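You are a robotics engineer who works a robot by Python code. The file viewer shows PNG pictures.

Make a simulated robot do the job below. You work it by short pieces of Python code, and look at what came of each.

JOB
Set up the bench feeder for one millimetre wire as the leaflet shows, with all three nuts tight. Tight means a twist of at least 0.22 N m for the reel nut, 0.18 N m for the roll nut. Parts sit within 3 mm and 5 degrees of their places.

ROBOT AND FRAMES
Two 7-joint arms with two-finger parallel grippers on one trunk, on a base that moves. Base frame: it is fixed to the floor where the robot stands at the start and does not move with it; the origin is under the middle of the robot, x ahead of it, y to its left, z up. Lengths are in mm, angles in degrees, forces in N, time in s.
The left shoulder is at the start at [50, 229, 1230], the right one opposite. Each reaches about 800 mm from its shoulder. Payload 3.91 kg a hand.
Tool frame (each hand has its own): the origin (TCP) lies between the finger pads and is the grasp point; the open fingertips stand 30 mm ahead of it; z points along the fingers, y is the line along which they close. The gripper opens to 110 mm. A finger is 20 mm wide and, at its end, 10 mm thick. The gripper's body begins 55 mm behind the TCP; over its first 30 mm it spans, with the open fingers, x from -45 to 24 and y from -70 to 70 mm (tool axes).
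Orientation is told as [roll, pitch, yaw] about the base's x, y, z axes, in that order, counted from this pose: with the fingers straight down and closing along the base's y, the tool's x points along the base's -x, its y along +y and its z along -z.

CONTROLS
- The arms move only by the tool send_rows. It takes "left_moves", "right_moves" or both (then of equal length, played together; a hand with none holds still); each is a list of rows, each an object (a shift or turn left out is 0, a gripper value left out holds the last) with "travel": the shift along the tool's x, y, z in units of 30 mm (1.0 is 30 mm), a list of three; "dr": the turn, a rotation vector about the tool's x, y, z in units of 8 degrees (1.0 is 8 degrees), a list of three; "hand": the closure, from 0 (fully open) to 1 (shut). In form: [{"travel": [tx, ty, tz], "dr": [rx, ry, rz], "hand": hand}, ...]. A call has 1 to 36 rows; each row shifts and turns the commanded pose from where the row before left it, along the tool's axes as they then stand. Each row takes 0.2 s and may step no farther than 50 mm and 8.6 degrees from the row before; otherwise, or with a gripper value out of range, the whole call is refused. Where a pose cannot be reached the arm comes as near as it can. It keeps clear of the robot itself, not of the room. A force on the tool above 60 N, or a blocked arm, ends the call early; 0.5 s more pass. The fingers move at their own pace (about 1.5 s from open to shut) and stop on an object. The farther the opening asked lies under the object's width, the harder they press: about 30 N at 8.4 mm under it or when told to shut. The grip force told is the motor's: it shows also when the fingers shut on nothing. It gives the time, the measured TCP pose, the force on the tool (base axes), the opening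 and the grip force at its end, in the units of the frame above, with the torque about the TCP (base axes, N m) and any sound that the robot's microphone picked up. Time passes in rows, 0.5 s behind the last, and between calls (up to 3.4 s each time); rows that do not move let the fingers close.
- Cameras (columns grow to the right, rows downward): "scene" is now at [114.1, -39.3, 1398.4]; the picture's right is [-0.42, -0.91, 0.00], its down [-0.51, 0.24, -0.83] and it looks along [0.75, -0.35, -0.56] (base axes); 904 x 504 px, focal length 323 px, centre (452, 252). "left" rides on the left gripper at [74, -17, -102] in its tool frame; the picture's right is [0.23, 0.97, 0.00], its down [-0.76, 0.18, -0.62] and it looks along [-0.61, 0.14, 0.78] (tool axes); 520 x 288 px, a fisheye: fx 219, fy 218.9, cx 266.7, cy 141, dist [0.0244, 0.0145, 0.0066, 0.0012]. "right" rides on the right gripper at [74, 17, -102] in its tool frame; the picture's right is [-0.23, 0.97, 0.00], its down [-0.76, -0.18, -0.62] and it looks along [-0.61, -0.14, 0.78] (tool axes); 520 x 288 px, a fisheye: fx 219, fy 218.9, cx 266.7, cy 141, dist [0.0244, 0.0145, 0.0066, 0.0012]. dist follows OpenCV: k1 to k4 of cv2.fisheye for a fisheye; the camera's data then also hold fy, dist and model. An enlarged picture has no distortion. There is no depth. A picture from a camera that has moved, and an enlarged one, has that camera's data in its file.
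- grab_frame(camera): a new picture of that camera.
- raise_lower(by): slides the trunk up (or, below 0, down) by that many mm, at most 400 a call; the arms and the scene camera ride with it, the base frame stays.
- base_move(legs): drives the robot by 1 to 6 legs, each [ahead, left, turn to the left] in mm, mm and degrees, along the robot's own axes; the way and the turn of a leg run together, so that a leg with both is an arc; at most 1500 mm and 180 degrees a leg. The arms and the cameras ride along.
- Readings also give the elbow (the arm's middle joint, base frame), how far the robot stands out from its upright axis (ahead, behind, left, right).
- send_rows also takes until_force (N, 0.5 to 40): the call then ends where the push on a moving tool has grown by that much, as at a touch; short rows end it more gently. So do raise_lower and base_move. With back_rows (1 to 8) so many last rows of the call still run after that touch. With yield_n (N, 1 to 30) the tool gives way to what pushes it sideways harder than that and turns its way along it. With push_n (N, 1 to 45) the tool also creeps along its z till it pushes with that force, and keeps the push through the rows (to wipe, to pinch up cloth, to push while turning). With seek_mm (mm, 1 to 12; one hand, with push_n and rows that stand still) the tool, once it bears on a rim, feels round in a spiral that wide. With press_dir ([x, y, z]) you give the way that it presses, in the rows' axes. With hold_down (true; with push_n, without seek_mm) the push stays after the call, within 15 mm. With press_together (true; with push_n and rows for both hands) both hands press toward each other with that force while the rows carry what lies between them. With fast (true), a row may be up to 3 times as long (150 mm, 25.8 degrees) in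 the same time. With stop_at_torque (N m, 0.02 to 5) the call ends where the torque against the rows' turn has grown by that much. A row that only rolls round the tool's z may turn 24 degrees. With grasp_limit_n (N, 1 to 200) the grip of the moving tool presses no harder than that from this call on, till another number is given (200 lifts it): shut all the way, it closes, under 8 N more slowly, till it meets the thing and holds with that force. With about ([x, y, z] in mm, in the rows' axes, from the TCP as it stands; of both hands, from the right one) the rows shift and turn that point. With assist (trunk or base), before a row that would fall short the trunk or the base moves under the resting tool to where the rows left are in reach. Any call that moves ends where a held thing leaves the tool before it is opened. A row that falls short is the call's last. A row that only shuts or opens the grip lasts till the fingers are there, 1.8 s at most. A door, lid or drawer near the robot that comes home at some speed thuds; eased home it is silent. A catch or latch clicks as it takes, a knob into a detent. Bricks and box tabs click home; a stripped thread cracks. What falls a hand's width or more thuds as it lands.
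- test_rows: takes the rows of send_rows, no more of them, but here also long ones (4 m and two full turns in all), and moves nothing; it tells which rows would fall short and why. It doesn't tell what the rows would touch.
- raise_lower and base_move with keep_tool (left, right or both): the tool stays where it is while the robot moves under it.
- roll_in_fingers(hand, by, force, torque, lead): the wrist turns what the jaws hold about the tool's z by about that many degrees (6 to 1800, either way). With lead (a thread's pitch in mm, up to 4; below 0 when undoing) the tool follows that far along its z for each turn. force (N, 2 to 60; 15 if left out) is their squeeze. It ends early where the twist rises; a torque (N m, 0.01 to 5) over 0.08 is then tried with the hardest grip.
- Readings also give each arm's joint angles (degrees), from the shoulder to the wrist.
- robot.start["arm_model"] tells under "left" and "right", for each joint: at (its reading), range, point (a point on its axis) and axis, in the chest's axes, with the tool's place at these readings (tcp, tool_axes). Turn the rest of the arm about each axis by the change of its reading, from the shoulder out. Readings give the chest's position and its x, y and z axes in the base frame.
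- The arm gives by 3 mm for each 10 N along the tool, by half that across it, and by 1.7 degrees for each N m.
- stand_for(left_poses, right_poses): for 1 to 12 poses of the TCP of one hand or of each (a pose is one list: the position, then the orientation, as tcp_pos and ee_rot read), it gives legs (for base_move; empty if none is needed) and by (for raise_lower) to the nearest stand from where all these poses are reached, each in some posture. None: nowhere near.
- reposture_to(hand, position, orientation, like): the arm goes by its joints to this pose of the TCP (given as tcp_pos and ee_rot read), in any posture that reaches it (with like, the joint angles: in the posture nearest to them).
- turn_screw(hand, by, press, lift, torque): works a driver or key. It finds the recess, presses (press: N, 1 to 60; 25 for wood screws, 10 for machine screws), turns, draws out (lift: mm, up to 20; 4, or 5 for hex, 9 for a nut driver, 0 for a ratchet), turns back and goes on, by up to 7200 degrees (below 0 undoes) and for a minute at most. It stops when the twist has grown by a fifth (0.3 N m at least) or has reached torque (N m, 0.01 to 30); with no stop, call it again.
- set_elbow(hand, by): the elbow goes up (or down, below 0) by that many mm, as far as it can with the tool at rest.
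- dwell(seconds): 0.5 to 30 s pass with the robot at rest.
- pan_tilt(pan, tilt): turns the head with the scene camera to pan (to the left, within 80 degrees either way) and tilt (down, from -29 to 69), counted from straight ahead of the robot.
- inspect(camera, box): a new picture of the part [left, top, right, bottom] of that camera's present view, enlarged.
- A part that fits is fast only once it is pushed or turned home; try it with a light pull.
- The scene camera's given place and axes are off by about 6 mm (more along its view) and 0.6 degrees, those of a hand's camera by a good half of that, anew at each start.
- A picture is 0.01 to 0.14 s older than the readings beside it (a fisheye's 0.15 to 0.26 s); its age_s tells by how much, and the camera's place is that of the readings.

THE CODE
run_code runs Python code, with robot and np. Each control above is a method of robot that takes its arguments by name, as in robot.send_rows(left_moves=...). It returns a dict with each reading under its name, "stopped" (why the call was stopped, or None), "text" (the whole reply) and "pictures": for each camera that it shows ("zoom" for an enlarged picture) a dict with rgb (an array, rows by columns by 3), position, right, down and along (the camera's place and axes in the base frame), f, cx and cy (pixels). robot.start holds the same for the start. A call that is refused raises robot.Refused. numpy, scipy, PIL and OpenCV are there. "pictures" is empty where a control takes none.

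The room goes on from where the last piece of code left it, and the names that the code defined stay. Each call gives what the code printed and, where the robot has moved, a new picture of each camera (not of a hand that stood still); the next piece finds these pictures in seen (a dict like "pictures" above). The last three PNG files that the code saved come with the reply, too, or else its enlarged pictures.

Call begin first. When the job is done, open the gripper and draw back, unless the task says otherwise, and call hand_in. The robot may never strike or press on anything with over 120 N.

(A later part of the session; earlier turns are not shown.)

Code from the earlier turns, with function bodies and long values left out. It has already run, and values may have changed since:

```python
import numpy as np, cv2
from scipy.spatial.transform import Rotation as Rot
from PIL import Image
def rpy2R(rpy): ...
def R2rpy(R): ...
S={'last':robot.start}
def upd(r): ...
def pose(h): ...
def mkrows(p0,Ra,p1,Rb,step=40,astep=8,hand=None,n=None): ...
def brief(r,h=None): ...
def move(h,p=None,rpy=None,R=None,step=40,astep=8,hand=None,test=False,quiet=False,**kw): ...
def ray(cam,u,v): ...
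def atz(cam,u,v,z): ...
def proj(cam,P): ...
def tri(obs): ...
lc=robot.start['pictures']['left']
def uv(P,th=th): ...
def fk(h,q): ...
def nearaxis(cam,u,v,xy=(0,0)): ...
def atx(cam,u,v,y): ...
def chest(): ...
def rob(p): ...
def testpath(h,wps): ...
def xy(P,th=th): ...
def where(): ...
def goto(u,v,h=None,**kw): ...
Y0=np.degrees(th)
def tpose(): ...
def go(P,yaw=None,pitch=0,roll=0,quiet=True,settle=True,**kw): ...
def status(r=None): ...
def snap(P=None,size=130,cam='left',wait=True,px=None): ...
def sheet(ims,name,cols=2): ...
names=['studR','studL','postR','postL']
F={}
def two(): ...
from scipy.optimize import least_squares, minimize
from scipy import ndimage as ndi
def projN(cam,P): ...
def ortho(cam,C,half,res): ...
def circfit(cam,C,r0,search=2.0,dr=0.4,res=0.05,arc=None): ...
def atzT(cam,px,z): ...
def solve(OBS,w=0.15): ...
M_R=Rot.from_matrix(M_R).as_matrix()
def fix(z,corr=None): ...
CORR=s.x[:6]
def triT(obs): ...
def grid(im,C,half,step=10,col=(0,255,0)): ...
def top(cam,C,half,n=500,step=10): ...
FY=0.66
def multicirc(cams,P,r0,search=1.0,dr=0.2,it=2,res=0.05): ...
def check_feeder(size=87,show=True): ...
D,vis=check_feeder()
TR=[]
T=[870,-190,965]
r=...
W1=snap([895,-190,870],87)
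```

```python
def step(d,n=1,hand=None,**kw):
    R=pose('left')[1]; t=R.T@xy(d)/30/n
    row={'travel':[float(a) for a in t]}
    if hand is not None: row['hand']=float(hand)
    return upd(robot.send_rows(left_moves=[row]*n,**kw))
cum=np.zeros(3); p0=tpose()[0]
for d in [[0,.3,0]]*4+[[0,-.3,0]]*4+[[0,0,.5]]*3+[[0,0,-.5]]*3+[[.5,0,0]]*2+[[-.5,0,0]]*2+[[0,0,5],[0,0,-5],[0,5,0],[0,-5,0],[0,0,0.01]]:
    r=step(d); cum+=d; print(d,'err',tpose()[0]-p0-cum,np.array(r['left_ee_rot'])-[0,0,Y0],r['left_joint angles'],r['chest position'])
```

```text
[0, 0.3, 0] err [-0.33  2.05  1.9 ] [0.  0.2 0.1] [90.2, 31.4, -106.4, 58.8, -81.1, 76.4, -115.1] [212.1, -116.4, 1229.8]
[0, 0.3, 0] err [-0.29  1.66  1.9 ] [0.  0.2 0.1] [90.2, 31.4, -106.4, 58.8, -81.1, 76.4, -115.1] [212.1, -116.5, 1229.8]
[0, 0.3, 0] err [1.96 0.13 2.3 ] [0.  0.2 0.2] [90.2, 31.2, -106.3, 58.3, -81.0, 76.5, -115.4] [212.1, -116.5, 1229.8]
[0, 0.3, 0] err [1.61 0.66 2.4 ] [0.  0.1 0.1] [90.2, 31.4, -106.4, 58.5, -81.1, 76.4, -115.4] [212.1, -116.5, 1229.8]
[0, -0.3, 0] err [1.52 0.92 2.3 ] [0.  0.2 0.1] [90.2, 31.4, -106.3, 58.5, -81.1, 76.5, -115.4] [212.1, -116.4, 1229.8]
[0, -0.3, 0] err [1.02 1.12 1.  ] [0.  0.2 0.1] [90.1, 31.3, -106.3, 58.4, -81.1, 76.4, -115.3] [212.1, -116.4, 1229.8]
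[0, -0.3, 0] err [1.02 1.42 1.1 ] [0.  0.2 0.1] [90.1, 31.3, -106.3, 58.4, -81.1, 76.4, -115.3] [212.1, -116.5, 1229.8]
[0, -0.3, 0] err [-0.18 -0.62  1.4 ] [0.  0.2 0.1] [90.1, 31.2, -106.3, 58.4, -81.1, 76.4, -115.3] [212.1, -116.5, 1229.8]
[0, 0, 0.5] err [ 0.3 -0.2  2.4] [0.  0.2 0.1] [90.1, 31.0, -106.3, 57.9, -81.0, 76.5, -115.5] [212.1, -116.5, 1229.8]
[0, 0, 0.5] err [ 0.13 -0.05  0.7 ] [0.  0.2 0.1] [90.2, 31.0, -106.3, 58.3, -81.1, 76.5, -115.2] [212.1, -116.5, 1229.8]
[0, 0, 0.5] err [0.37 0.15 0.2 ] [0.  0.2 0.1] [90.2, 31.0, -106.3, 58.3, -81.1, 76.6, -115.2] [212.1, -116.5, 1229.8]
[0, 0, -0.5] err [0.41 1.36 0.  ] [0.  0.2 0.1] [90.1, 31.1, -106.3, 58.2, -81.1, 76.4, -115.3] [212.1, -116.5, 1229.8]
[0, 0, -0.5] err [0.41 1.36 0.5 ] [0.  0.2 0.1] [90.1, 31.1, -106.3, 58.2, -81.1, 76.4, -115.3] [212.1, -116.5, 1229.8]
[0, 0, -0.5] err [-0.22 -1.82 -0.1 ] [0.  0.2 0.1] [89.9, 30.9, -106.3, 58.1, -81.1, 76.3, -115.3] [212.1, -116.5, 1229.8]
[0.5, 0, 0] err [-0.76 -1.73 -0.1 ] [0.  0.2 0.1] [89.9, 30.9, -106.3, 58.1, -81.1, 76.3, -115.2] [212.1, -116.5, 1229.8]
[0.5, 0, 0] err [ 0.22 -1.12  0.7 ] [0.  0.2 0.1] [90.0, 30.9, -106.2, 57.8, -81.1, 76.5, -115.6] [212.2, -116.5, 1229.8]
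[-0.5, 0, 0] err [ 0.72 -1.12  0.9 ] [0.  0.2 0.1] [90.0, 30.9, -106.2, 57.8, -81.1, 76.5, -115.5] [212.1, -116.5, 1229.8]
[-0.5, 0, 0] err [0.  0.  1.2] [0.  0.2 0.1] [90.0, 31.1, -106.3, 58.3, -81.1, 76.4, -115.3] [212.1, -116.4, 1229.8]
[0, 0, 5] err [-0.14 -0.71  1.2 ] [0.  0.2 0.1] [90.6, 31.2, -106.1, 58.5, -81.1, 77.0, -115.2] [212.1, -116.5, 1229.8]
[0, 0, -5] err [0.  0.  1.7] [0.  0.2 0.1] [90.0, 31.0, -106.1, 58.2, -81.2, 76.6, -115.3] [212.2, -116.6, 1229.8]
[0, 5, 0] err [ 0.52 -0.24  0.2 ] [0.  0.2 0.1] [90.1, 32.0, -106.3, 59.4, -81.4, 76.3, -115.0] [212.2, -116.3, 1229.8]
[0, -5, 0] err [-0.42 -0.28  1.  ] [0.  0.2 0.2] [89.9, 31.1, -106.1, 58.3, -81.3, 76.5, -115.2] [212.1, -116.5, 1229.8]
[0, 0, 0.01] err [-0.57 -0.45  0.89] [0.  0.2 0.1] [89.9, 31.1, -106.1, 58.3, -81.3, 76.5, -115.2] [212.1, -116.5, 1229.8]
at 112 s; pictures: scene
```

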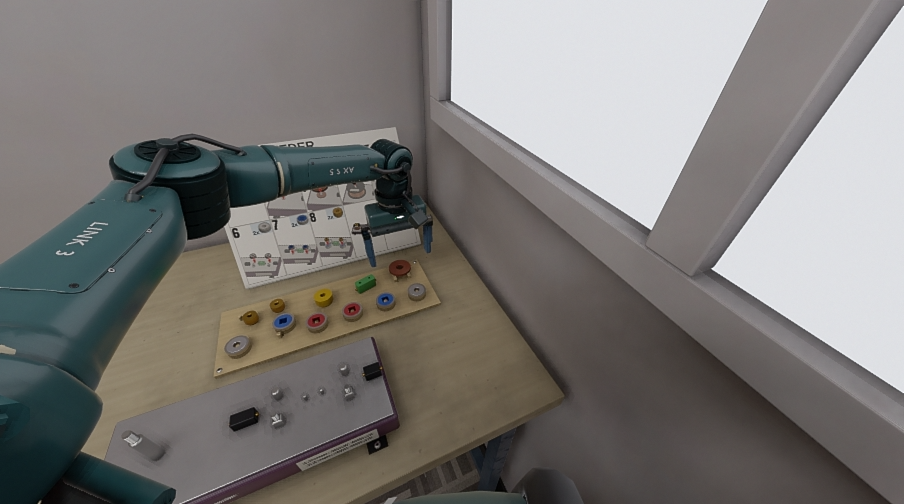

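```python
cum=np.zeros(3); p0=tpose()[0]; ref=None
for d in [[0,0,0]]+[[0,.6,0],[0,-.6,0]]*6:
    r=step(d); cum+=d
    upd(robot.dwell(seconds=0.5))
    z=robot.inspect(camera='left',box=[212,65,299,152]); upd(z); z=dict(z['pictures']['zoom']); z['tcp'],z['R']=pose('left'); z['cam']='left'
    if ref is None: ref=z
    zz=dict(ref); zz['rgb']=z['rgb']
    C=atzT(ref,(236,343),874)
    P,rr,px,vv=circfit(zz,C,24.0,search=3,dr=1.5,res=0.1)
    if cum.any()==False and d==[0,0,0]: P0=P
    print('cmd',cum,'read',tpose()[0]-p0,'seen',P0-P,round(rr,2),'cam',uv(z['position']-ref['position']))
```

```text
cmd [0. 0. 0.] read [-0.04  0.09  0.1 ] seen [0. 0. 0.] 22.77 cam [0. 0. 0.]
cmd [0.  0.6 0. ] read [1.14 2.21 0.1 ] seen [-0.56 -3.21  0.  ] 22.76 cam [0.75 0.53 0.7 ]
cmd [0. 0. 0.] read [ 1.01 -0.88  1.  ] seen [ 0.41 -0.65  0.  ] 22.8 cam [ 0.69 -0.36  1.3 ]
cmd [0.  0.6 0. ] read [0.89 1.24 0.4 ] seen [-0.29 -2.46  0.  ] 23.06 cam [2.54 1.7  1.7 ]
cmd [0. 0. 0.] read [ 1.88 -0.63 -0.9 ] seen [ 1.01 -1.19  0.  ] 22.39 cam [ 1.61 -0.74 -0.2 ]
cmd [0.  0.6 0. ] read [1.43 1.24 0.9 ] seen [-0.58 -3.06  0.  ] 22.74 cam [2.22 0.38 0.6 ]
cmd [0. 0. 0.] read [2.05 1.06 0.5 ] seen [ 1.31 -0.46  0.  ] 22.45 cam [ 1.72  0.28 -0.4 ]
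cmd [0.  0.6 0. ] read [2.05 1.06 0.5 ] seen [ 1.23 -0.51  0.  ] 22.55 cam [ 1.72  0.28 -0.3 ]
cmd [0. 0. 0.] read [ 2.73 -0.06  1.4 ] seen [ 2.41 -0.27  0.  ] 23.01 cam [ 2.59 -0.77  1.2 ]
cmd [0.  0.6 0. ] read [ 1.85 -0.53  0.9 ] seen [-0.77 -5.34  0.  ] 24.5 cam [ 3.91 -1.09  1.9 ]
cmd [0. 0. 0.] read [ 1.45 -1.67  0.4 ] seen [0.73 0.03 0.  ] 23.75 cam [ 2.28 -0.79  1.  ]
cmd [0.  0.6 0. ] read [3.08 0.41 0.9 ] seen [ 1.41 -3.08  0.  ] 22.44 cam [ 1.95 -0.27  1.  ]
cmd [0. 0. 0.] read [ 1.54 -1.63  1.  ] seen [ 0.93 -2.02  0.  ] 22.42 cam [ 2.04 -1.   -0.2 ]
at 125 s; pictures: scene, 247_zoom.png, 250_zoom.png, 253_zoom.png
```

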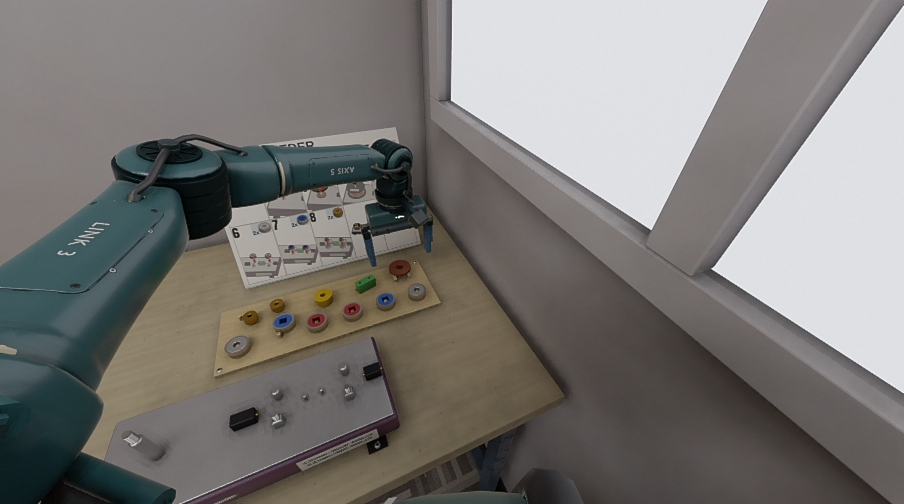

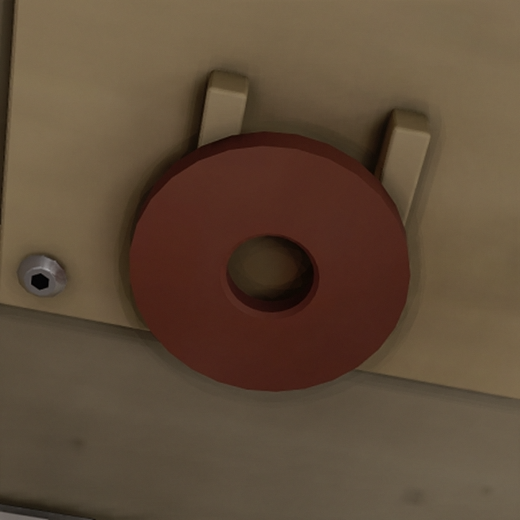

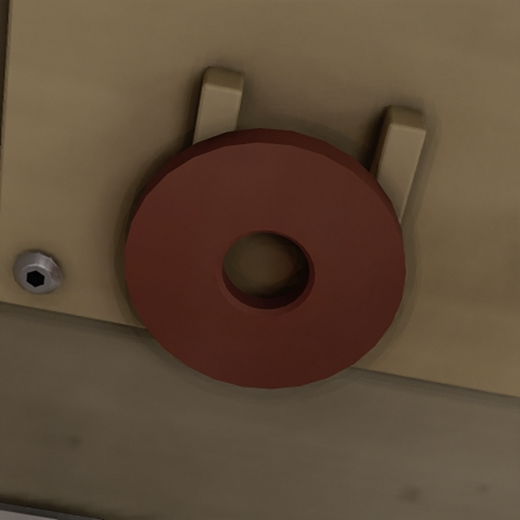

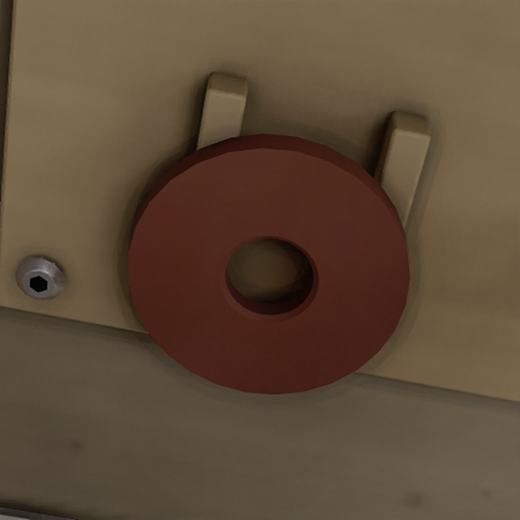

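```python
import glob
fs=sorted(glob.glob('*_zoom.png'))[-13:]; print(fs)
reads=np.array([[-0.04,0.09,0.1],[1.14,2.21,0.1],[1.01,-0.88,1.],[0.89,1.24,0.4],[1.88,-0.63,-0.9],[1.43,1.24,0.9],[2.05,1.06,0.5],[2.05,1.06,0.5],[2.73,-0.06,1.4],[1.85,-0.53,0.9],[1.45,-1.67,0.4],[3.08,0.41,0.9],[1.54,-1.63,1.]])
C=atzT(ref,(270,270),874)
for f,rd in zip(fs,reads):
    zz=dict(ref); zz['rgb']=np.array(Image.open(f).convert('RGB'))
    m=((zz['rgb'][...,0].astype(int)-zz['rgb'][...,1])>30); m=ndi.binary_fill_holes(ndi.binary_opening(m,iterations=2))
    cy,cx=ndi.center_of_mass(m)
    Q=atzT(ref,(cx,cy),874)
    if f==fs[0]: Q0=Q
    z2=dict(ref); z2['tcp']=ref['tcp']+xy(rd-reads[0]); Q2=atzT(z2,(cx,cy),874)
    print('read',rd,'seen shift',(Q0-Q)[:2],' left after using the reading',(Q2-Q0)[:2])
```

```text
[]
at 125 s; pictures: none, as the robot has not moved
```

```python
cum=np.zeros(3); p0=tpose()[0]; ref=None
for d in [[0,0,0]]+[[0,.8,0],[0,-.8,0]]*5:
    r=step(d); cum+=d
    upd(robot.dwell(seconds=0.5))
    z=robot.inspect(camera='left',box=[212,65,299,152]); upd(z); z=dict(z['pictures']['zoom']); z['tcp'],z['R']=pose('left'); z['cam']='left'
    m=((z['rgb'][...,0].astype(int)-z['rgb'][...,1])>30); m=ndi.binary_fill_holes(ndi.binary_opening(m,iterations=2)); cy,cx=ndi.center_of_mass(m)
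    if ref is None: ref=z; Q0=atzT(ref,(cx,cy),874)
    print('cmd',cum,'read',tpose()[0]-p0,'seen shift',(Q0-atzT(ref,(cx,cy),874))[:2],'left after using the reading',(atzT(z,(cx,cy),874)-Q0)[:2])
Image.fromarray(z['rgb'][::4,::4]).save('a.png')
```

```text
cmd [0. 0. 0.] read [0.  0.  0.1] seen shift [0. 0.] left after using the reading [0. 0.]
cmd [0.  0.8 0. ] read [ 1.67  1.99 -1.1 ] seen shift [0.55 0.97] left after using the reading [0.47 0.73]
cmd [0. 0. 0.] read [ 1.29  2.37 -0.9 ] seen shift [0.1  0.08] left after using the reading [0.23 2.33]
cmd [0.  0.8 0. ] read [0.24 1.51 0.1 ] seen shift [-0.17  0.52] left after using the reading [0.05 1.01]
cmd [0. 0. 0.] read [-0.35  2.67 -0.5 ] seen shift [-0.78  0.57] left after using the reading [-0.03  2.1 ]
cmd [0.  0.8 0. ] read [-0.31  2.58 -0.4 ] seen shift [-0.77  0.48] left after using the reading [0.07 2.1 ]
cmd [0. 0. 0.] read [-0.35  2.67 -0.4 ] seen shift [-0.74  0.52] left after using the reading [-0.    2.14]
cmd [0.  0.8 0. ] read [-0.46  2.41 -0.8 ] seen shift [-0.52  1.36] left after using the reading [-0.72  0.96]
cmd [0. 0. 0.] read [-0.63  1.26 -0.6 ] seen shift [-0.68  0.61] left after using the reading [-0.82  0.47]
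cmd [0.  0.8 0. ] read [ 0.44  1.81 -2.5 ] seen shift [-0.55  0.79] left after using the reading [-1.1   0.68]
cmd [0. 0. 0.] read [ 0.53  1.85 -2.4 ] seen shift [-0.39  0.8 ] left after using the reading [-1.09  0.71]
at 135 s; pictures: scene, a.png
```

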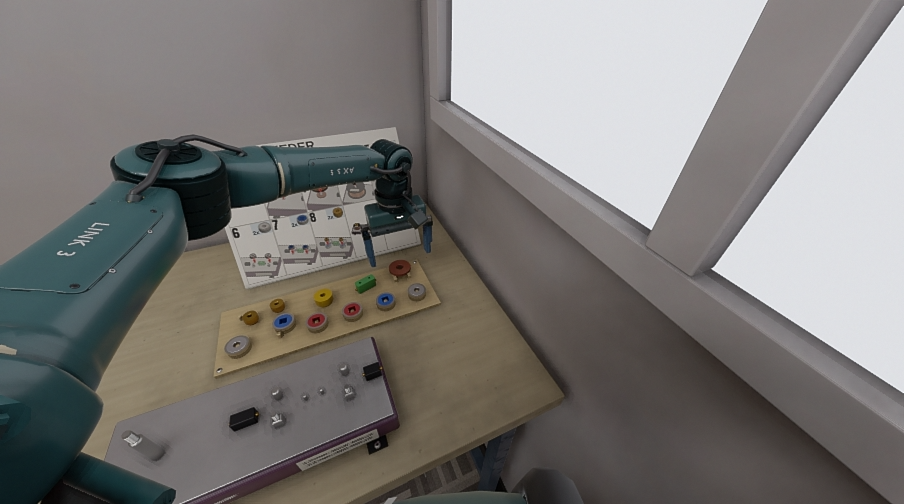

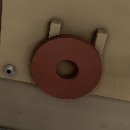

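```python
K={'p':None,'R':None,'vp':1,'vr':1}
def kreset(v=0.6):
    K['p'],K['R']=tpose(); K['vp']=v; K['vr']=0.05
def kupdate(dist,ang):
    p,R=tpose()
    K['vp']+=(0.002*dist)**2+0.003; K['vr']+=0.0005
    if np.linalg.norm(p-K['p'])>6: print('!! off by',p-K['p']); kreset(); return
    if dist>2 or ang>2:
        k=K['vp']/(K['vp']+0.65); K['p']=K['p']+k*(p-K['p']); K['vp']*=1-k
    if ang>2 or dist>30:
        k=K['vr']/(K['vr']+0.04); K['R']=Rot.from_rotvec(k*Rot.from_matrix(R@K['R'].T).as_rotvec()).as_matrix()@K['R']; K['vr']*=1-k
def Ryaw(yaw,pitch=0,roll=0): return rpy2R([roll,pitch,Y0+yaw])
def go(P=None,yaw=None,pitch=0,roll=0,step=40,astep=8,hand=None,n=None,R=None,tail=1,upd_k=True,**kw):
    P=K['p'].copy() if P is None else np.array(P,float)
    if R is None: R=K['R'] if yaw is None else Ryaw(yaw,pitch,roll)
    rows=mkrows(xy(K['p']),K['R'],xy(P),R,step,astep,hand,n)
    rows+=[{'travel':[0,0,0]}]*tail
    dist=np.linalg.norm(P-K['p']); ang=np.degrees(Rot.from_matrix(R@K['R'].T).magnitude())
    for i in range(0,len(rows),36):
        r=upd(robot.send_rows(left_moves=rows[i:i+36],**kw))
        if r['stopped']: break
    if r['stopped']: status(r); kreset()
    else:
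        K['p'],K['R']=P,R
        if 'short' in r['text']: status(r); kreset()
        elif upd_k: kupdate(dist,ang)
    return r
def rel(d,**kw): return go(K['p']+np.array(d,float),**kw)
M_t=np.array([73.8,-17.2,-101.5])
def tag(z):
    z=dict(z); p,R=pose('left'); z['tcp_read'],z['R_read']=p,R; z['cam']='left'
    p2=np.array(z['position'])-R@M_t
    pm=(p+p2)/2; pk=xy(K['p'])
    w=(K['vp']+0.2)/(K['vp']+0.2+0.22)
    z['tcp']=pk+w*(pm-pk) if np.linalg.norm(pm-pk)<3.5 else pm
    z['pk']=pk
    Rc=np.array([z['right'],z['down'],z['along']]).T@M_R.T
    z['R']=Rot.from_matrix([R,Rc,K['R']]).mean().as_matrix() if Rot.from_matrix(R@K['R'].T).magnitude()<0.015 else Rot.from_matrix([R,Rc]).mean().as_matrix()
    return z
WP,WR=1,1
def snap(P=None,size=130,wait=True,px=None):
    if wait: upd(robot.dwell(seconds=0.5))
    if px is None:
        p,R=pose('left'); c=dict(lc); c['position']=p+R@M_t
        c['right'],c['down'],c['along']=(R@M_R).T
        px=proj(c,xy(P))
    hw=size/2
    cx=np.clip(px[0],hw,520-hw); cy=np.clip(px[1],hw,288-hw)
    z=robot.inspect(camera='left',box=[int(round(b)) for b in (cx-hw,cy-hw,cx+hw,cy+hw)]); upd(z)
    return tag(z['pictures']['zoom'])
kreset()
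go([860,-170,1000],0); go([700,0,1010],0)
V=[]
def two():
    a=snap((F['studR']+F['postR'])/2,87); b=snap((F['studL']+F['postL'])/2,87,wait=False); V.extend([a,b]); print(uv(a['tcp_read']-a['pk']),end=' ')
for P,yaw,pitch,roll in [([650,15,985],0,0,0),([650,15,1080],0,0,0),([665,15,990],0,22,0),([635,15,1000],0,-15,0),([640,15,990],45,0,0),([640,15,1000],90,0,0),([640,15,1080],90,0,0),([635,15,990],135,0,0),([635,15,985],180,0,0),([635,15,1080],180,0,0),([635,15,990],180,-20,0),([650,15,995],180,15,0),([640,15,990],225,0,0),([640,15,1000],250,0,0),([640,15,990],160,0,0),([650,15,995],90,0,20),([650,15,995],90,0,-15),([655,15,985],10,0,0)]:
    go(P,yaw,pitch,roll); two()
status()
Image.fromarray(V[-1]['rgb']).save('a.png')
```

```text
[1.13 0.03 2.24] [ 0.58  1.01 -0.01] !! off by [-1.41  5.18 -2.9 ]
[ 0.22 -0.02  0.2 ] TCP [ 641.76   13.3  1000.3 ] rot [ 0.  -7.4 -0.1] F [-0.61 -0.36 -0.1 ] T [-0.01 -0.    0.01] gap 110.0 gf 0.1 J [ 104.   78. -116.  144. -106.   83.  -74.] stop None
[-0.22  0.02  0.  ] [1.17 0.4  0.36] [-0.21 -0.92 -0.43] [ 0.8  -0.25  1.52] [ 0.98 -1.33 -0.1 ] [ 0.19 -0.31 -0.32] [-1.11  3.08 -1.09] [-0.46  2.02 -0.24] TCP [647.83  13.54 993.8 ] rot [  0.2   9.5 179.9] F [-0.15 -0.17  0.6 ] T [ 0.01 -0.01  0.02] gap 110.0 gf 0.0 J [  95.   78. -110.  144. -110.   83.  106.] stop None
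[-0.08  0.18 -0.1 ] [0.71 0.16 0.16] [ 0.9  -0.2   0.07] [ 0.25  0.45 -0.28] [ 0.52 -0.59  0.46] TCP [651.85  15.86 994.7 ] rot [-10.4   0.1  90. ] F [0.5 0.1 0.2] T [-0.01 -0.03  0.01] gap 110.0 gf 0.2 J [  97.   78. -111.  144. -110.   84.   16.] stop None
[-0.09 -0.04 -0.2 ] [-0.78  0.41 -0.51] TCP [653.5   15.79 984.2 ] rot [0.1 0.4 9.9] F [-0.06  0.41 -1.2 ] T [ 0.01 -0.01 -0.01] gap 110.0 gf 0.1 J [  98.   79. -112.  137.  -99.   80.  -74.] stop None
at 175 s; pictures: scene, left, a.png
```

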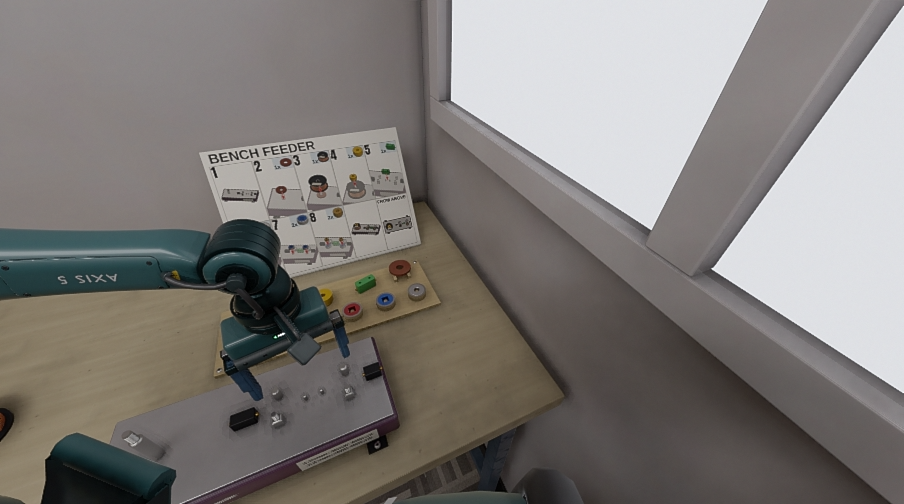

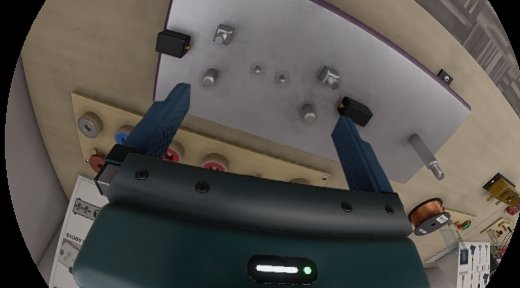

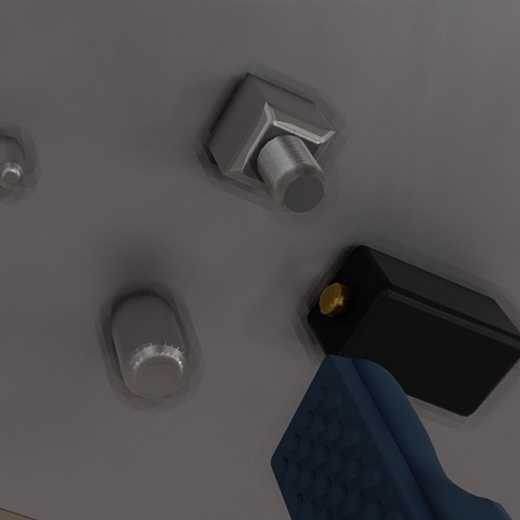

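```python
OBS=[];vis=[]
for i,z in enumerate(V):
    sd='RL'[i%2]
    for n,r0 in (('stud'+sd,2.86),('post'+sd,3.45)):
        try:
            P,rr,px,vv=circfit(z,F[n],r0,search=1.8,dr=0)
        except Exception as e: print(i,e); continue
        OBS.append((i,n,px)); vv=cv2.resize(vv,(130,130),interpolation=cv2.INTER_AREA); cv2.putText(vv,str(len(OBS)-1),(2,12),0,0.45,(255,255,0),1); vis.append(vv)
D0={ (i,n):(xy(F[n])-V[i]['position'])@V[i]['along']/V[i]['f'] for i,n,_ in OBS}
def solve2(OBS):
    nv=len(V)//2
    def res(x):
        out=[]; dv=x[18:].reshape(nv,6)
        for i,n,px in OBS:
            P=x[6+3*names.index(n):][:3]; c=fix(V[i],x[:6]+dv[i//2])
            out.append((projN(c,P)-px)*D0[i,n]/(0.08 if n[0]=='s' else 0.2))
        return np.r_[np.ravel(out),x[:3]/4,x[3:6]/0.4,np.ravel(dv/[.45,.45,.45,.12,.12,.12])]
    return least_squares(res,np.r_[CORR,np.ravel([F[n] for n in names]),np.zeros(nv*6)],loss='soft_l1',f_scale=2)
s=solve2(OBS); print(s.x[:6],s.x[6:18].reshape(4,3)); print(np.sqrt(np.diag(np.linalg.inv(s.jac.T@s.jac)))[:18])
e=np.linalg.norm(s.fun[:2*len(OBS)].reshape(-1,2),axis=1); print([(k,round(a,1)) for k,a in enumerate(e) if a>2.5]); print(s.x[18:].reshape(-1,6).std(0))
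sheet(vis,'a.png',cols=12)
```

```text
[ 5.58 -0.24 -4.62  0.09 -0.31  0.  ] [[624.81 -34.21 929.1 ]
 [623.64  65.41 929.24]
 [665.98 -33.77 919.81]
 [664.68  66.07 919.36]]
[0.43 0.52 1.02 0.1  0.09 0.29 0.3  0.26 0.92 0.31 0.27 0.92 0.31 0.28
 0.94 0.32 0.29 0.95]
[(19, np.float64(3.6)), (37, np.float64(3.9)), (45, np.float64(2.5)), (57, np.float64(3.1))]
[0.22 0.19 0.35 0.05 0.04 0.05]
at 175 s; pictures: a.png
```

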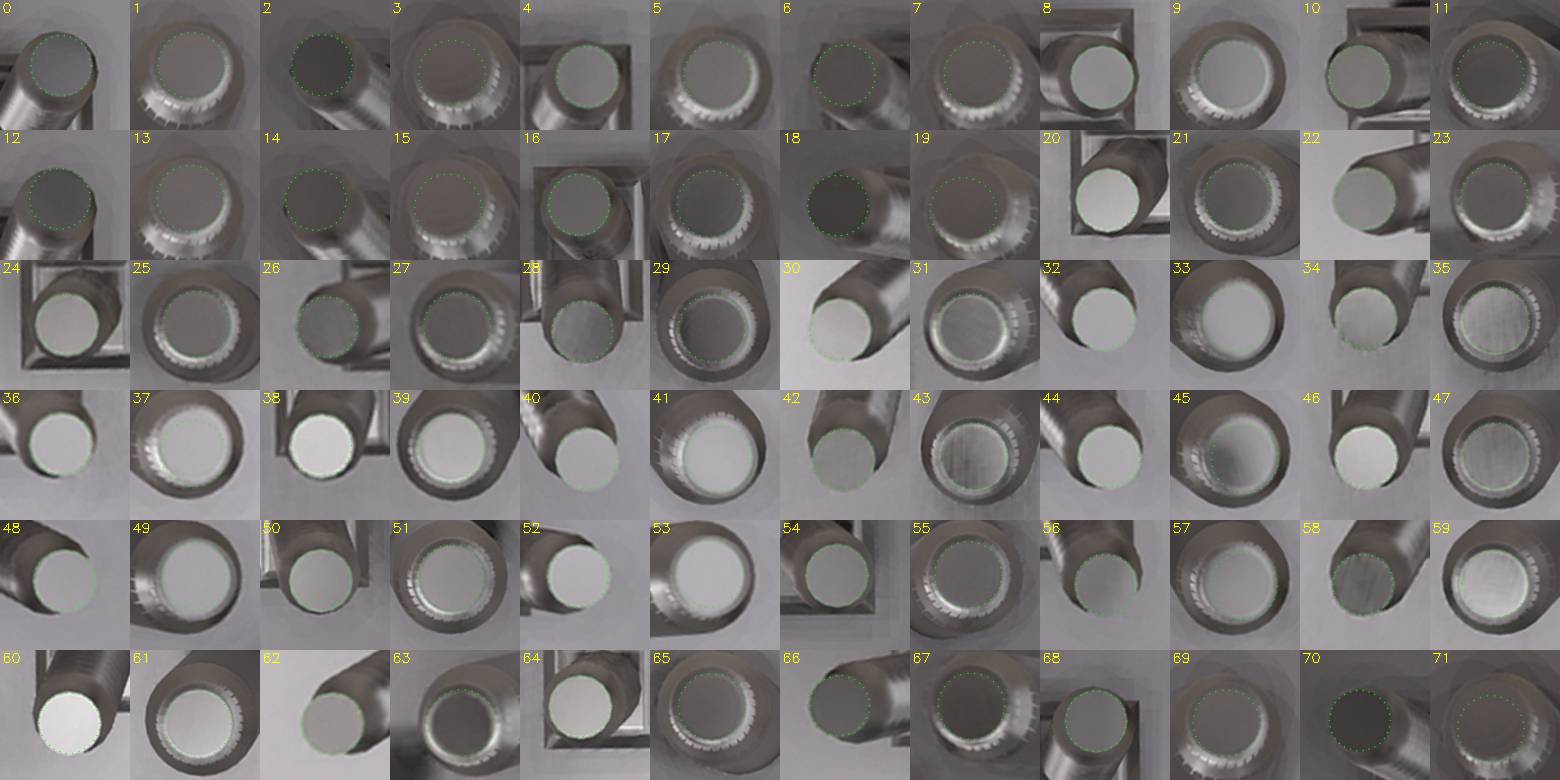

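```python
CORR=s.x[:6].copy()
for k,n in enumerate(names): F[n]=s.x[6+3*k:][:3].copy()
mid=np.mean([F[n] for n in names],0); print(mid)
ev=np.array([-np.sin(np.radians(FY)),np.cos(np.radians(FY)),0]); eu=np.array([ev[1],-ev[0],0])
DECK=899.2
def feed(a,b,h): return np.r_[(mid+a*eu+b*ev)[:2],DECK+h]
F.update(pinR=feed(0,-12,12),pinL=feed(0,12,12),spin=feed(0,200,70),guide=feed(0,0,0))
print(F)
go([760,0,1010],30)
TR2=[]
for P,yaw in [([850,110,985],80),([850,20,985],80),([850,-90,985],80),([850,-180,985],80),([880,-185,970],0),([880,-110,970],0),([880,-10,970],0),([880,100,970],0)]:
    go(P,yaw); TR2.append(snap([855 if yaw else 860,P[1]-5,868],170 if yaw else 150))
status()
sheet([top(z,[860,uv(z['tcp'])[1]-5,872],70,n=390) for z in TR2],'a.png',cols=4)
```

```text
[644.78  15.88 924.38]
{'studR': array([624.81, -34.21, 929.1 ]), 'studL': array([623.64,  65.41, 929.24]), 'postR': array([665.98, -33.77, 919.81]), 'postL': array([664.68,  66.07, 919.36]), 'pinR': array([644.91,   3.88, 911.2 ]), 'pinL': array([644.64,  27.88, 911.2 ]), 'spin': array([642.47, 215.86, 969.2 ]), 'guide': array([644.78,  15.88, 899.2 ])}
TCP [880.36  99.69 969.  ] rot [ 0.1 -0.1  0. ] F [0.35 0.47 0.2 ] T [ 0.   -0.03  0.  ] gap 110.0 gf 0.0 J [  92.   78. -106.   89.  -89.   76. -131.] stop None
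at 191 s; pictures: scene, left, a.png
```

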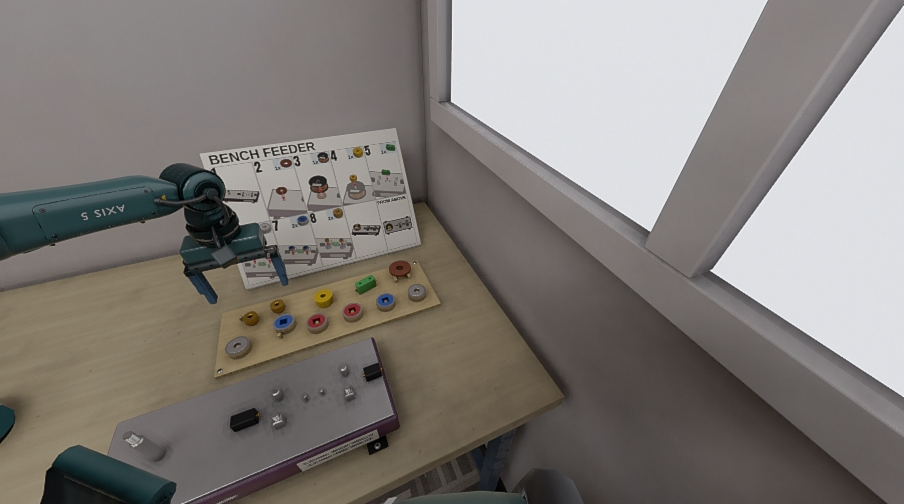

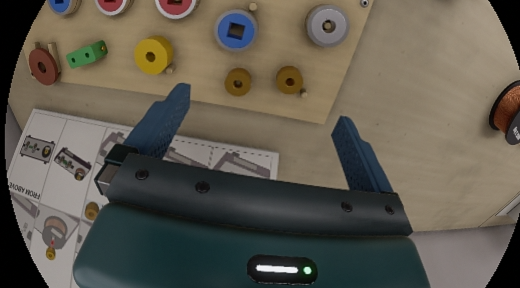

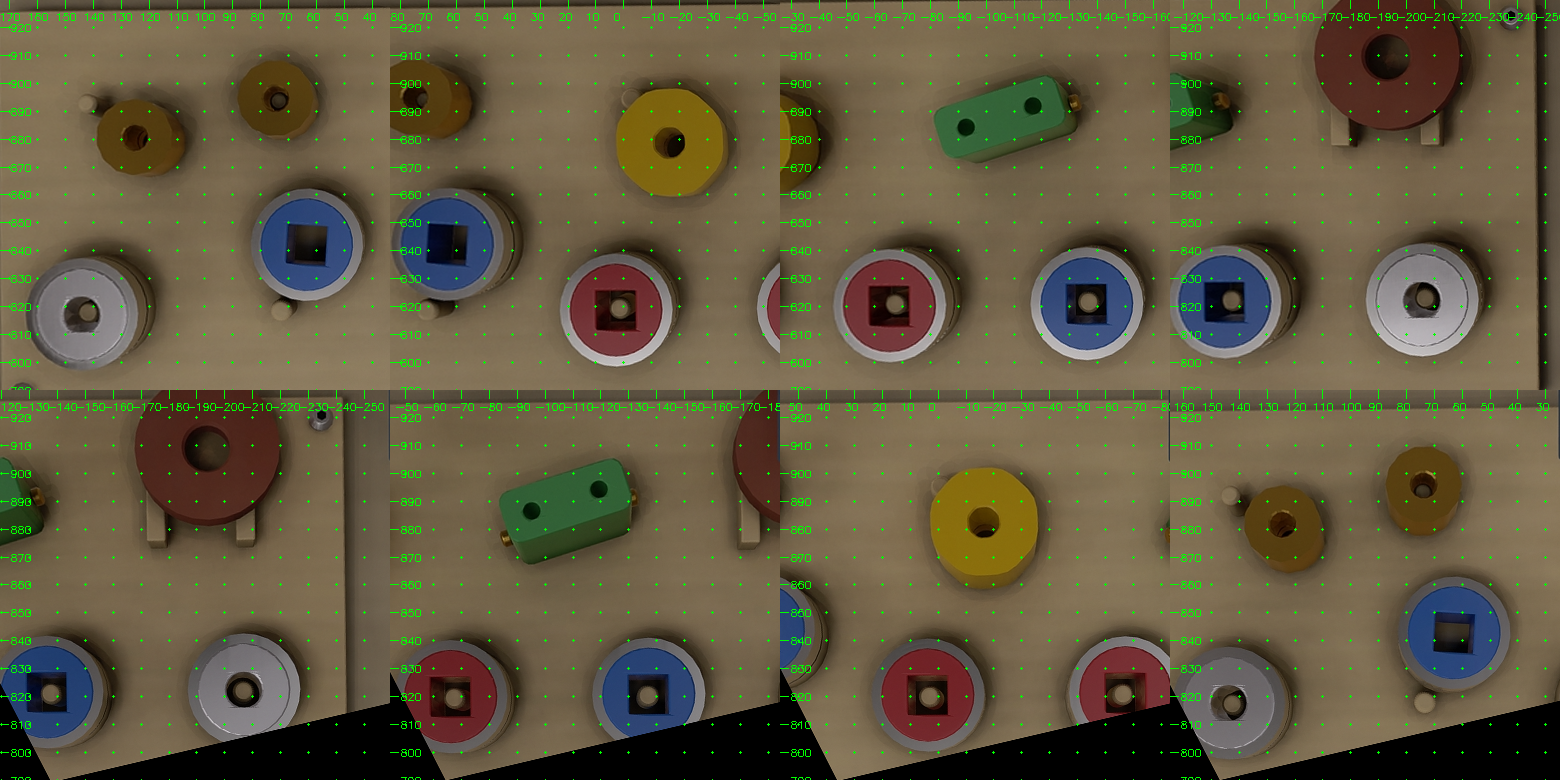

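```python
ALL=TR2+TR+[W1]
def visible(c,P,r):
    px=projN(fix(c),np.array([[P[0]+a,P[1]+b,P[2]] for a in(-r,r) for b in(-r,r)]))
    return (px>0).all() and (px<519).all()
PT={}; VIS=[]
def locate(n,P,r0,cams=None,search=3,dr=0.8,show=True):
    cams=[c for c in (cams or ALL) if visible(c,P,r0*0.9)]
    P=np.array(P,float)
    for it in range(3):
        obs=[];rs=[];vis=[]
        for c in cams:
            Q,rr,px,vv=circfit(c,P,r0,search=search if it==0 else 1.2,dr=dr if it==0 else 0.2,res=0.1); obs.append((c,*px)); rs.append(rr); vis.append(cv2.resize(vv,(170,170),interpolation=cv2.INTER_AREA))
        P,e=triT(obs)
        if max(e)>1.3 and len(cams)>2: 
            k=int(np.argmax(e)); cams.pop(k); obs.pop(k); rs.pop(k); P,e=triT(obs)
        r0=float(np.median(rs))
    print(n,P,'r',np.array(rs),'res',e); PT[n]=P; VIS.extend((vis+[np.zeros_like(vis[0])]*4)[:4])
locate('washer',[909.5,-193.5,872],8.2,search=2,dr=0.5)
locate('blue2',[821,-136,872],16.3)
locate('blue1',[842.5,63,872],16.3)
locate('grey2',[822,-207,872],16.3,dr=0.5)
locate('grey1',[817.5,144,872],16.3,dr=0.5)
locate('nut1',[880.5,124,874],4.4,search=2,dr=0.4)
locate('nut2',[894.5,73.5,874],4.4,search=2,dr=0.4)
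locate('ynut',[879,-16,877],5.4,search=2,dr=0.4)
locate('g1',[884,-93,876],3.2,search=2,dr=0.4)
locate('g2',[891.5,-116.5,876],3.2,search=2,dr=0.4)
sheet(VIS,'a.png',cols=8)
```

```text
washer [ 909.84 -193.69  871.5 ] r [8.17 8.18 8.16 8.26 8.14] res [0.5, 0.47, 1.11, 0.57, 1.19]
blue2 [ 821.74 -136.77  875.1 ] r [16.4  16.44 16.5 ] res [0.32, 0.37, 0.23]
blue1 [842.31  62.57 874.4 ] r [16.4  16.47 16.44 16.45 16.46] res [0.45, 0.57, 0.52, 1.04, 0.58]
grey2 [ 822.48 -206.64  874.82] r [15.94 16.13] res [0.28, 0.28]
grey1 [817.44 141.83 874.9 ] r [15.88 15.94 16.1 ] res [0.76, 0.27, 0.55]
nut1 [880.21 123.2  875.46] r [4.48 4.34 4.5  4.52 4.21] res [0.17, 0.57, 0.55, 1.03, 0.8]
nut2 [894.1   73.42 875.27] r [4.34 4.45 4.52 4.51 4.48] res [0.37, 0.64, 0.56, 1.07, 0.71]
ynut [878.53 -17.08 879.04] r [5.26 5.27 5.31 5.35 5.32] res [1.03, 0.71, 1.07, 0.56, 0.6]
g1 [883.41 -94.61 874.56] r [3.06 2.78 3.45] res [0.95, 0.51, 0.52]
g2 [ 890.11 -119.59  881.96] r [2.96 2.95 2.94 2.97 2.94] res [0.31, 0.95, 0.09, 0.31, 1.01]
at 191 s; pictures: a.png
```

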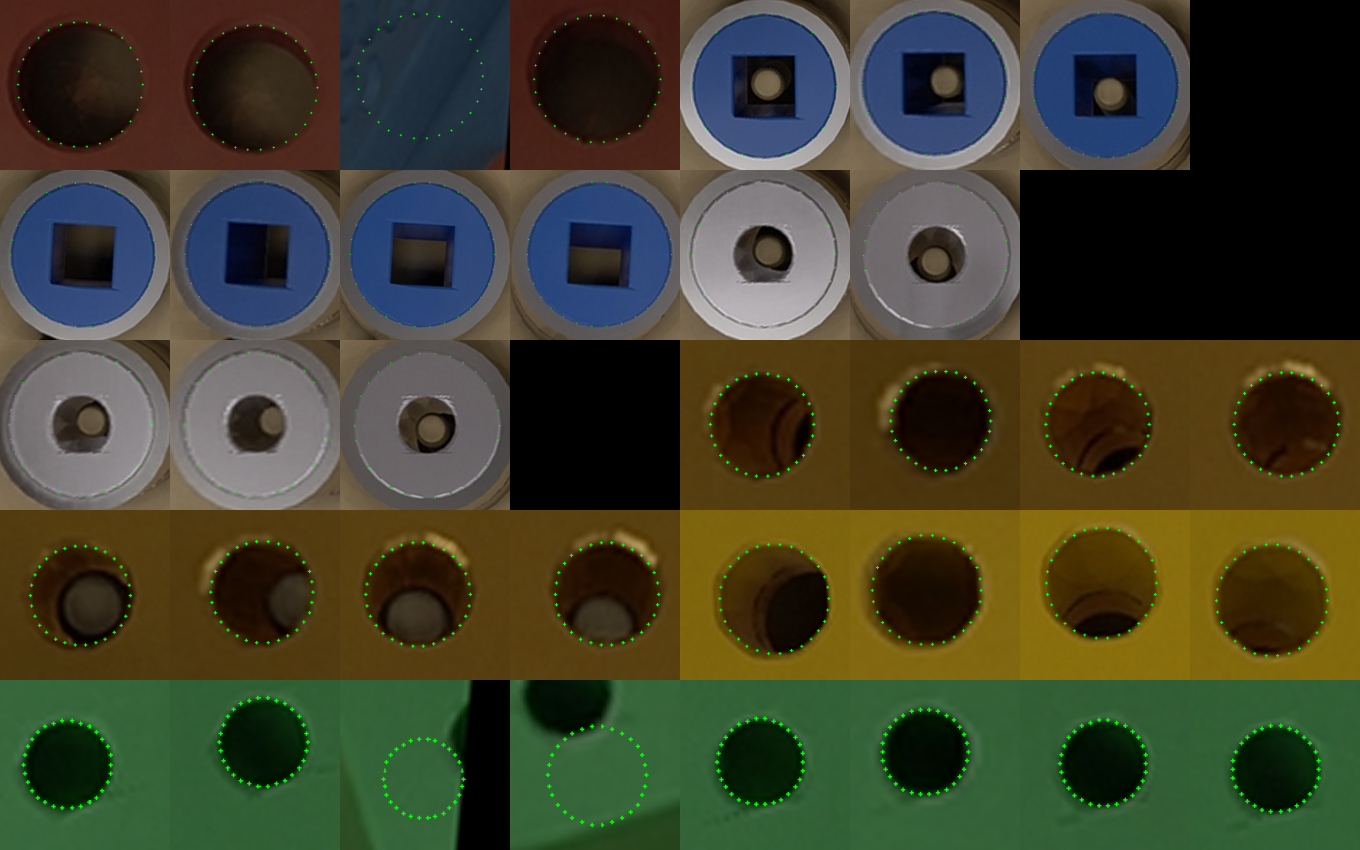

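```python
locate('g1',[881.7,-96.5,881.5],2.95,cams=[TR2[2],TR2[5],TR[2],TR[3]],search=1.5,dr=0.1)
def hand(v,n=1,**kw):
    r=upd(robot.send_rows(left_moves=[{'hand':float(v)}]*n+[{'travel':[0,0,0]}],**kw)); return r
def gap(w,**kw): return hand(float(np.clip(1-w/110,0,1)),**kw)
go([875,-58,960],0)
r=hand(1.0,grasp_limit_n=20); status(r)
zc=snap(px=(275,95),size=110)
def toolpt(z,p): return uv(z['tcp']+z['R']@np.array(p,float))
def draw(z,pts,col=(0,255,0),im=None,closed=True):
    im=z['rgb'].copy() if im is None else im
    px=projN(fix(z),np.array(pts)); cv2.polylines(im,[np.round(px*16).astype(np.int32)],closed,col,1,cv2.LINE_AA,4); return im
im=draw(zc,[toolpt(zc,p) for p in [(10,-10,30),(10,10,30),(-10,10,30),(-10,-10,30)]])
im=draw(zc,[toolpt(zc,p) for p in [(10,0,30),(10,0,-10)]],im=im,col=(255,0,0))
Image.fromarray(cv2.resize(im,(1040,1040),interpolation=cv2.INTER_CUBIC)).save('a.png')
go([875,-58,897],step=20)
status()
r=go([875,-58,885],step=0.5,until_force=3); 
r=upd(robot.dwell(seconds=0.6)); status(r); print(r.get('left_mean force'))
rel([0,0,5]); go([875,-58,940]); status()
```

```text
g1 [882.39 -96.96 882.84] r [2.95 2.96 2.93 2.91] res [0.47, 0.36, 1.01, 0.86]
TCP [875.29 -61.31 961.6 ] rot [-0.1  0.1  0.1] F [-0.37 -0.15  0.4 ] T [ 0.02  0.01 -0.01] gap 0.0 gf 0.7 J [  91.   54. -107.   79.  -86.   75. -117.] stop None
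TCP [873.63 -57.56 898.4 ] rot [-0.1  0.1  0.1] F [-0.32 -0.78  0.5 ] T [-0.01  0.01  0.04] gap 0.0 gf 1.1 J [  85.   52. -109.   76.  -87.   67. -118.] stop None
TCP [875.92 -56.82 888.4 ] rot [-0.1  0.1  0.1] F [0.66 0.49 0.7 ] T [-0.02  0.   -0.02] gap 0.0 gf 1.2 J [  84.   51. -109.   74.  -87.   66. -118.] stop stopped in row 22 (left hand): the force on the tool changed by as much as was asked; the commanded pose now lies on the row's line, as far along as the tool got
TCP [875.92 -56.82 888.4 ] rot [0.  0.1 0.1] F [ 0.45 -0.57 -0.7 ] T [-0.04  0.02 -0.01] gap 0.0 gf 2.0 J [  84.   51. -109.   74.  -87.   66. -118.] stop None
[-0.07, 0.1, 0.27]
TCP [873.58 -59.53 937.8 ] rot [ 0.  -0.1  0.1] F [ 0.23 -0.55  0.2 ] T [ 0.   -0.01 -0.01] gap 0.0 gf 1.5 J [  89.   54. -107.   79.  -87.   72. -117.] stop None
at 206 s; pictures: scene, left, a.png
```

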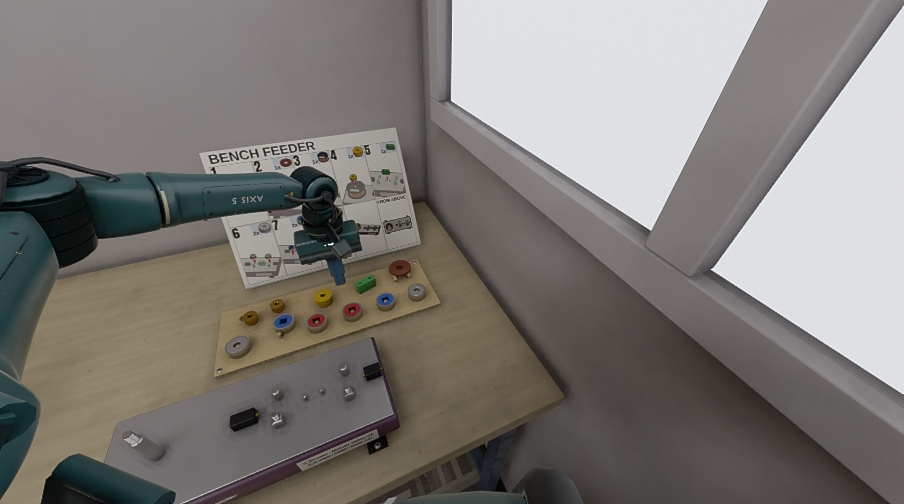

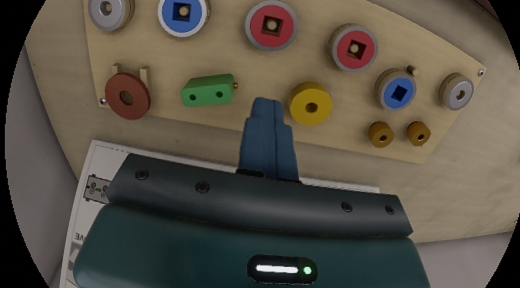

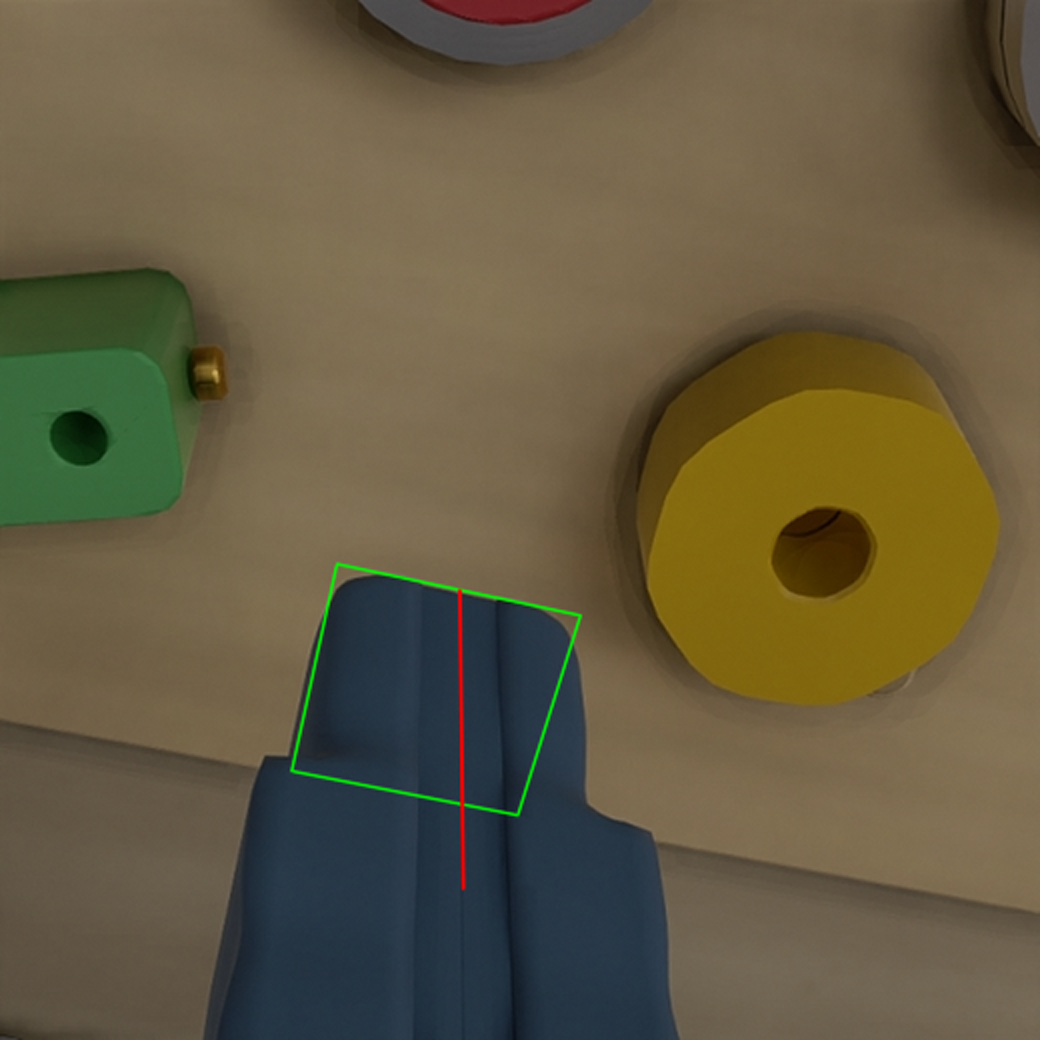

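```python
TRAY=858.5
def go(P=None,yaw=None,pitch=0,roll=0,step=40,astep=8,hand=None,n=None,R=None,tail=1,upd_k=True,**kw):
    P=K['p'].copy() if P is None else np.array(P,float)
    if R is None: R=K['R'] if yaw is None else Ryaw(yaw,pitch,roll)
    rows=mkrows(xy(K['p']),K['R'],xy(P),R,step,astep,hand,n)
    if 'until_force' not in kw: rows+=[{'travel':[0,0,0]}]*tail
    dist=np.linalg.norm(P-K['p']); ang=np.degrees(Rot.from_matrix(R@K['R'].T).magnitude())
    for i in range(0,len(rows),36):
        r=upd(robot.send_rows(left_moves=rows[i:i+36],**kw))
        if r['stopped']: break
    if r['stopped']:
        status(r)
        if "row's line" in r['stopped'] and ang<0.1 and dist>0:
            d=(P-K['p'])/dist; K['p']=K['p']+d*((tpose()[0]-K['p'])@d)
        else: kreset()
    else:
        K['p'],K['R']=P,R
        if 'short' in r['text']: status(r); kreset()
        elif upd_k: kupdate(dist,ang)
    return r
def here(z): return uv(z['tcp'])
def see(n,P,r0,size=100,search=2.0,dr=0.2,res=0.1,**kw):
    z=snap(P,size); Q,rr,px,vv=circfit(z,P,r0,search=search,dr=dr,res=res,**kw)
    print(n,'seen',Q,'diff',(Q-P)[:2],'r',round(rr,2),'| tcp',here(z),'cmd',K['p'])
    return z,Q,vv
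go([890,-160,950],0,hand=1-66/110)
W=PT['washer'].copy(); W[2]=872
go([W[0],W[1],925])
z,Q,vv=see('washer',W,26,size=120,dr=0.6,arc=(-170,-10)); status()
sheet([z['rgb'],top(z,W,40,n=520)],'a.png')
```

```text
washer seen [ 909.89 -193.42  872.  ] diff [0.05 0.27] r 26.08 | tcp [ 909.36 -193.84  924.15] cmd [ 909.74 -193.85  924.74]
TCP [ 909.63 -194.4   924.1 ] rot [ 0.1  0.3 -0.3] F [-0.1  0.5 -0.1] T [ 0.   -0.01  0.  ] gap 65.5 gf 0.1 J [  82.   23. -102.   36.  -82.   76. -129.] stop None
at 208 s; pictures: scene, left, a.png
```

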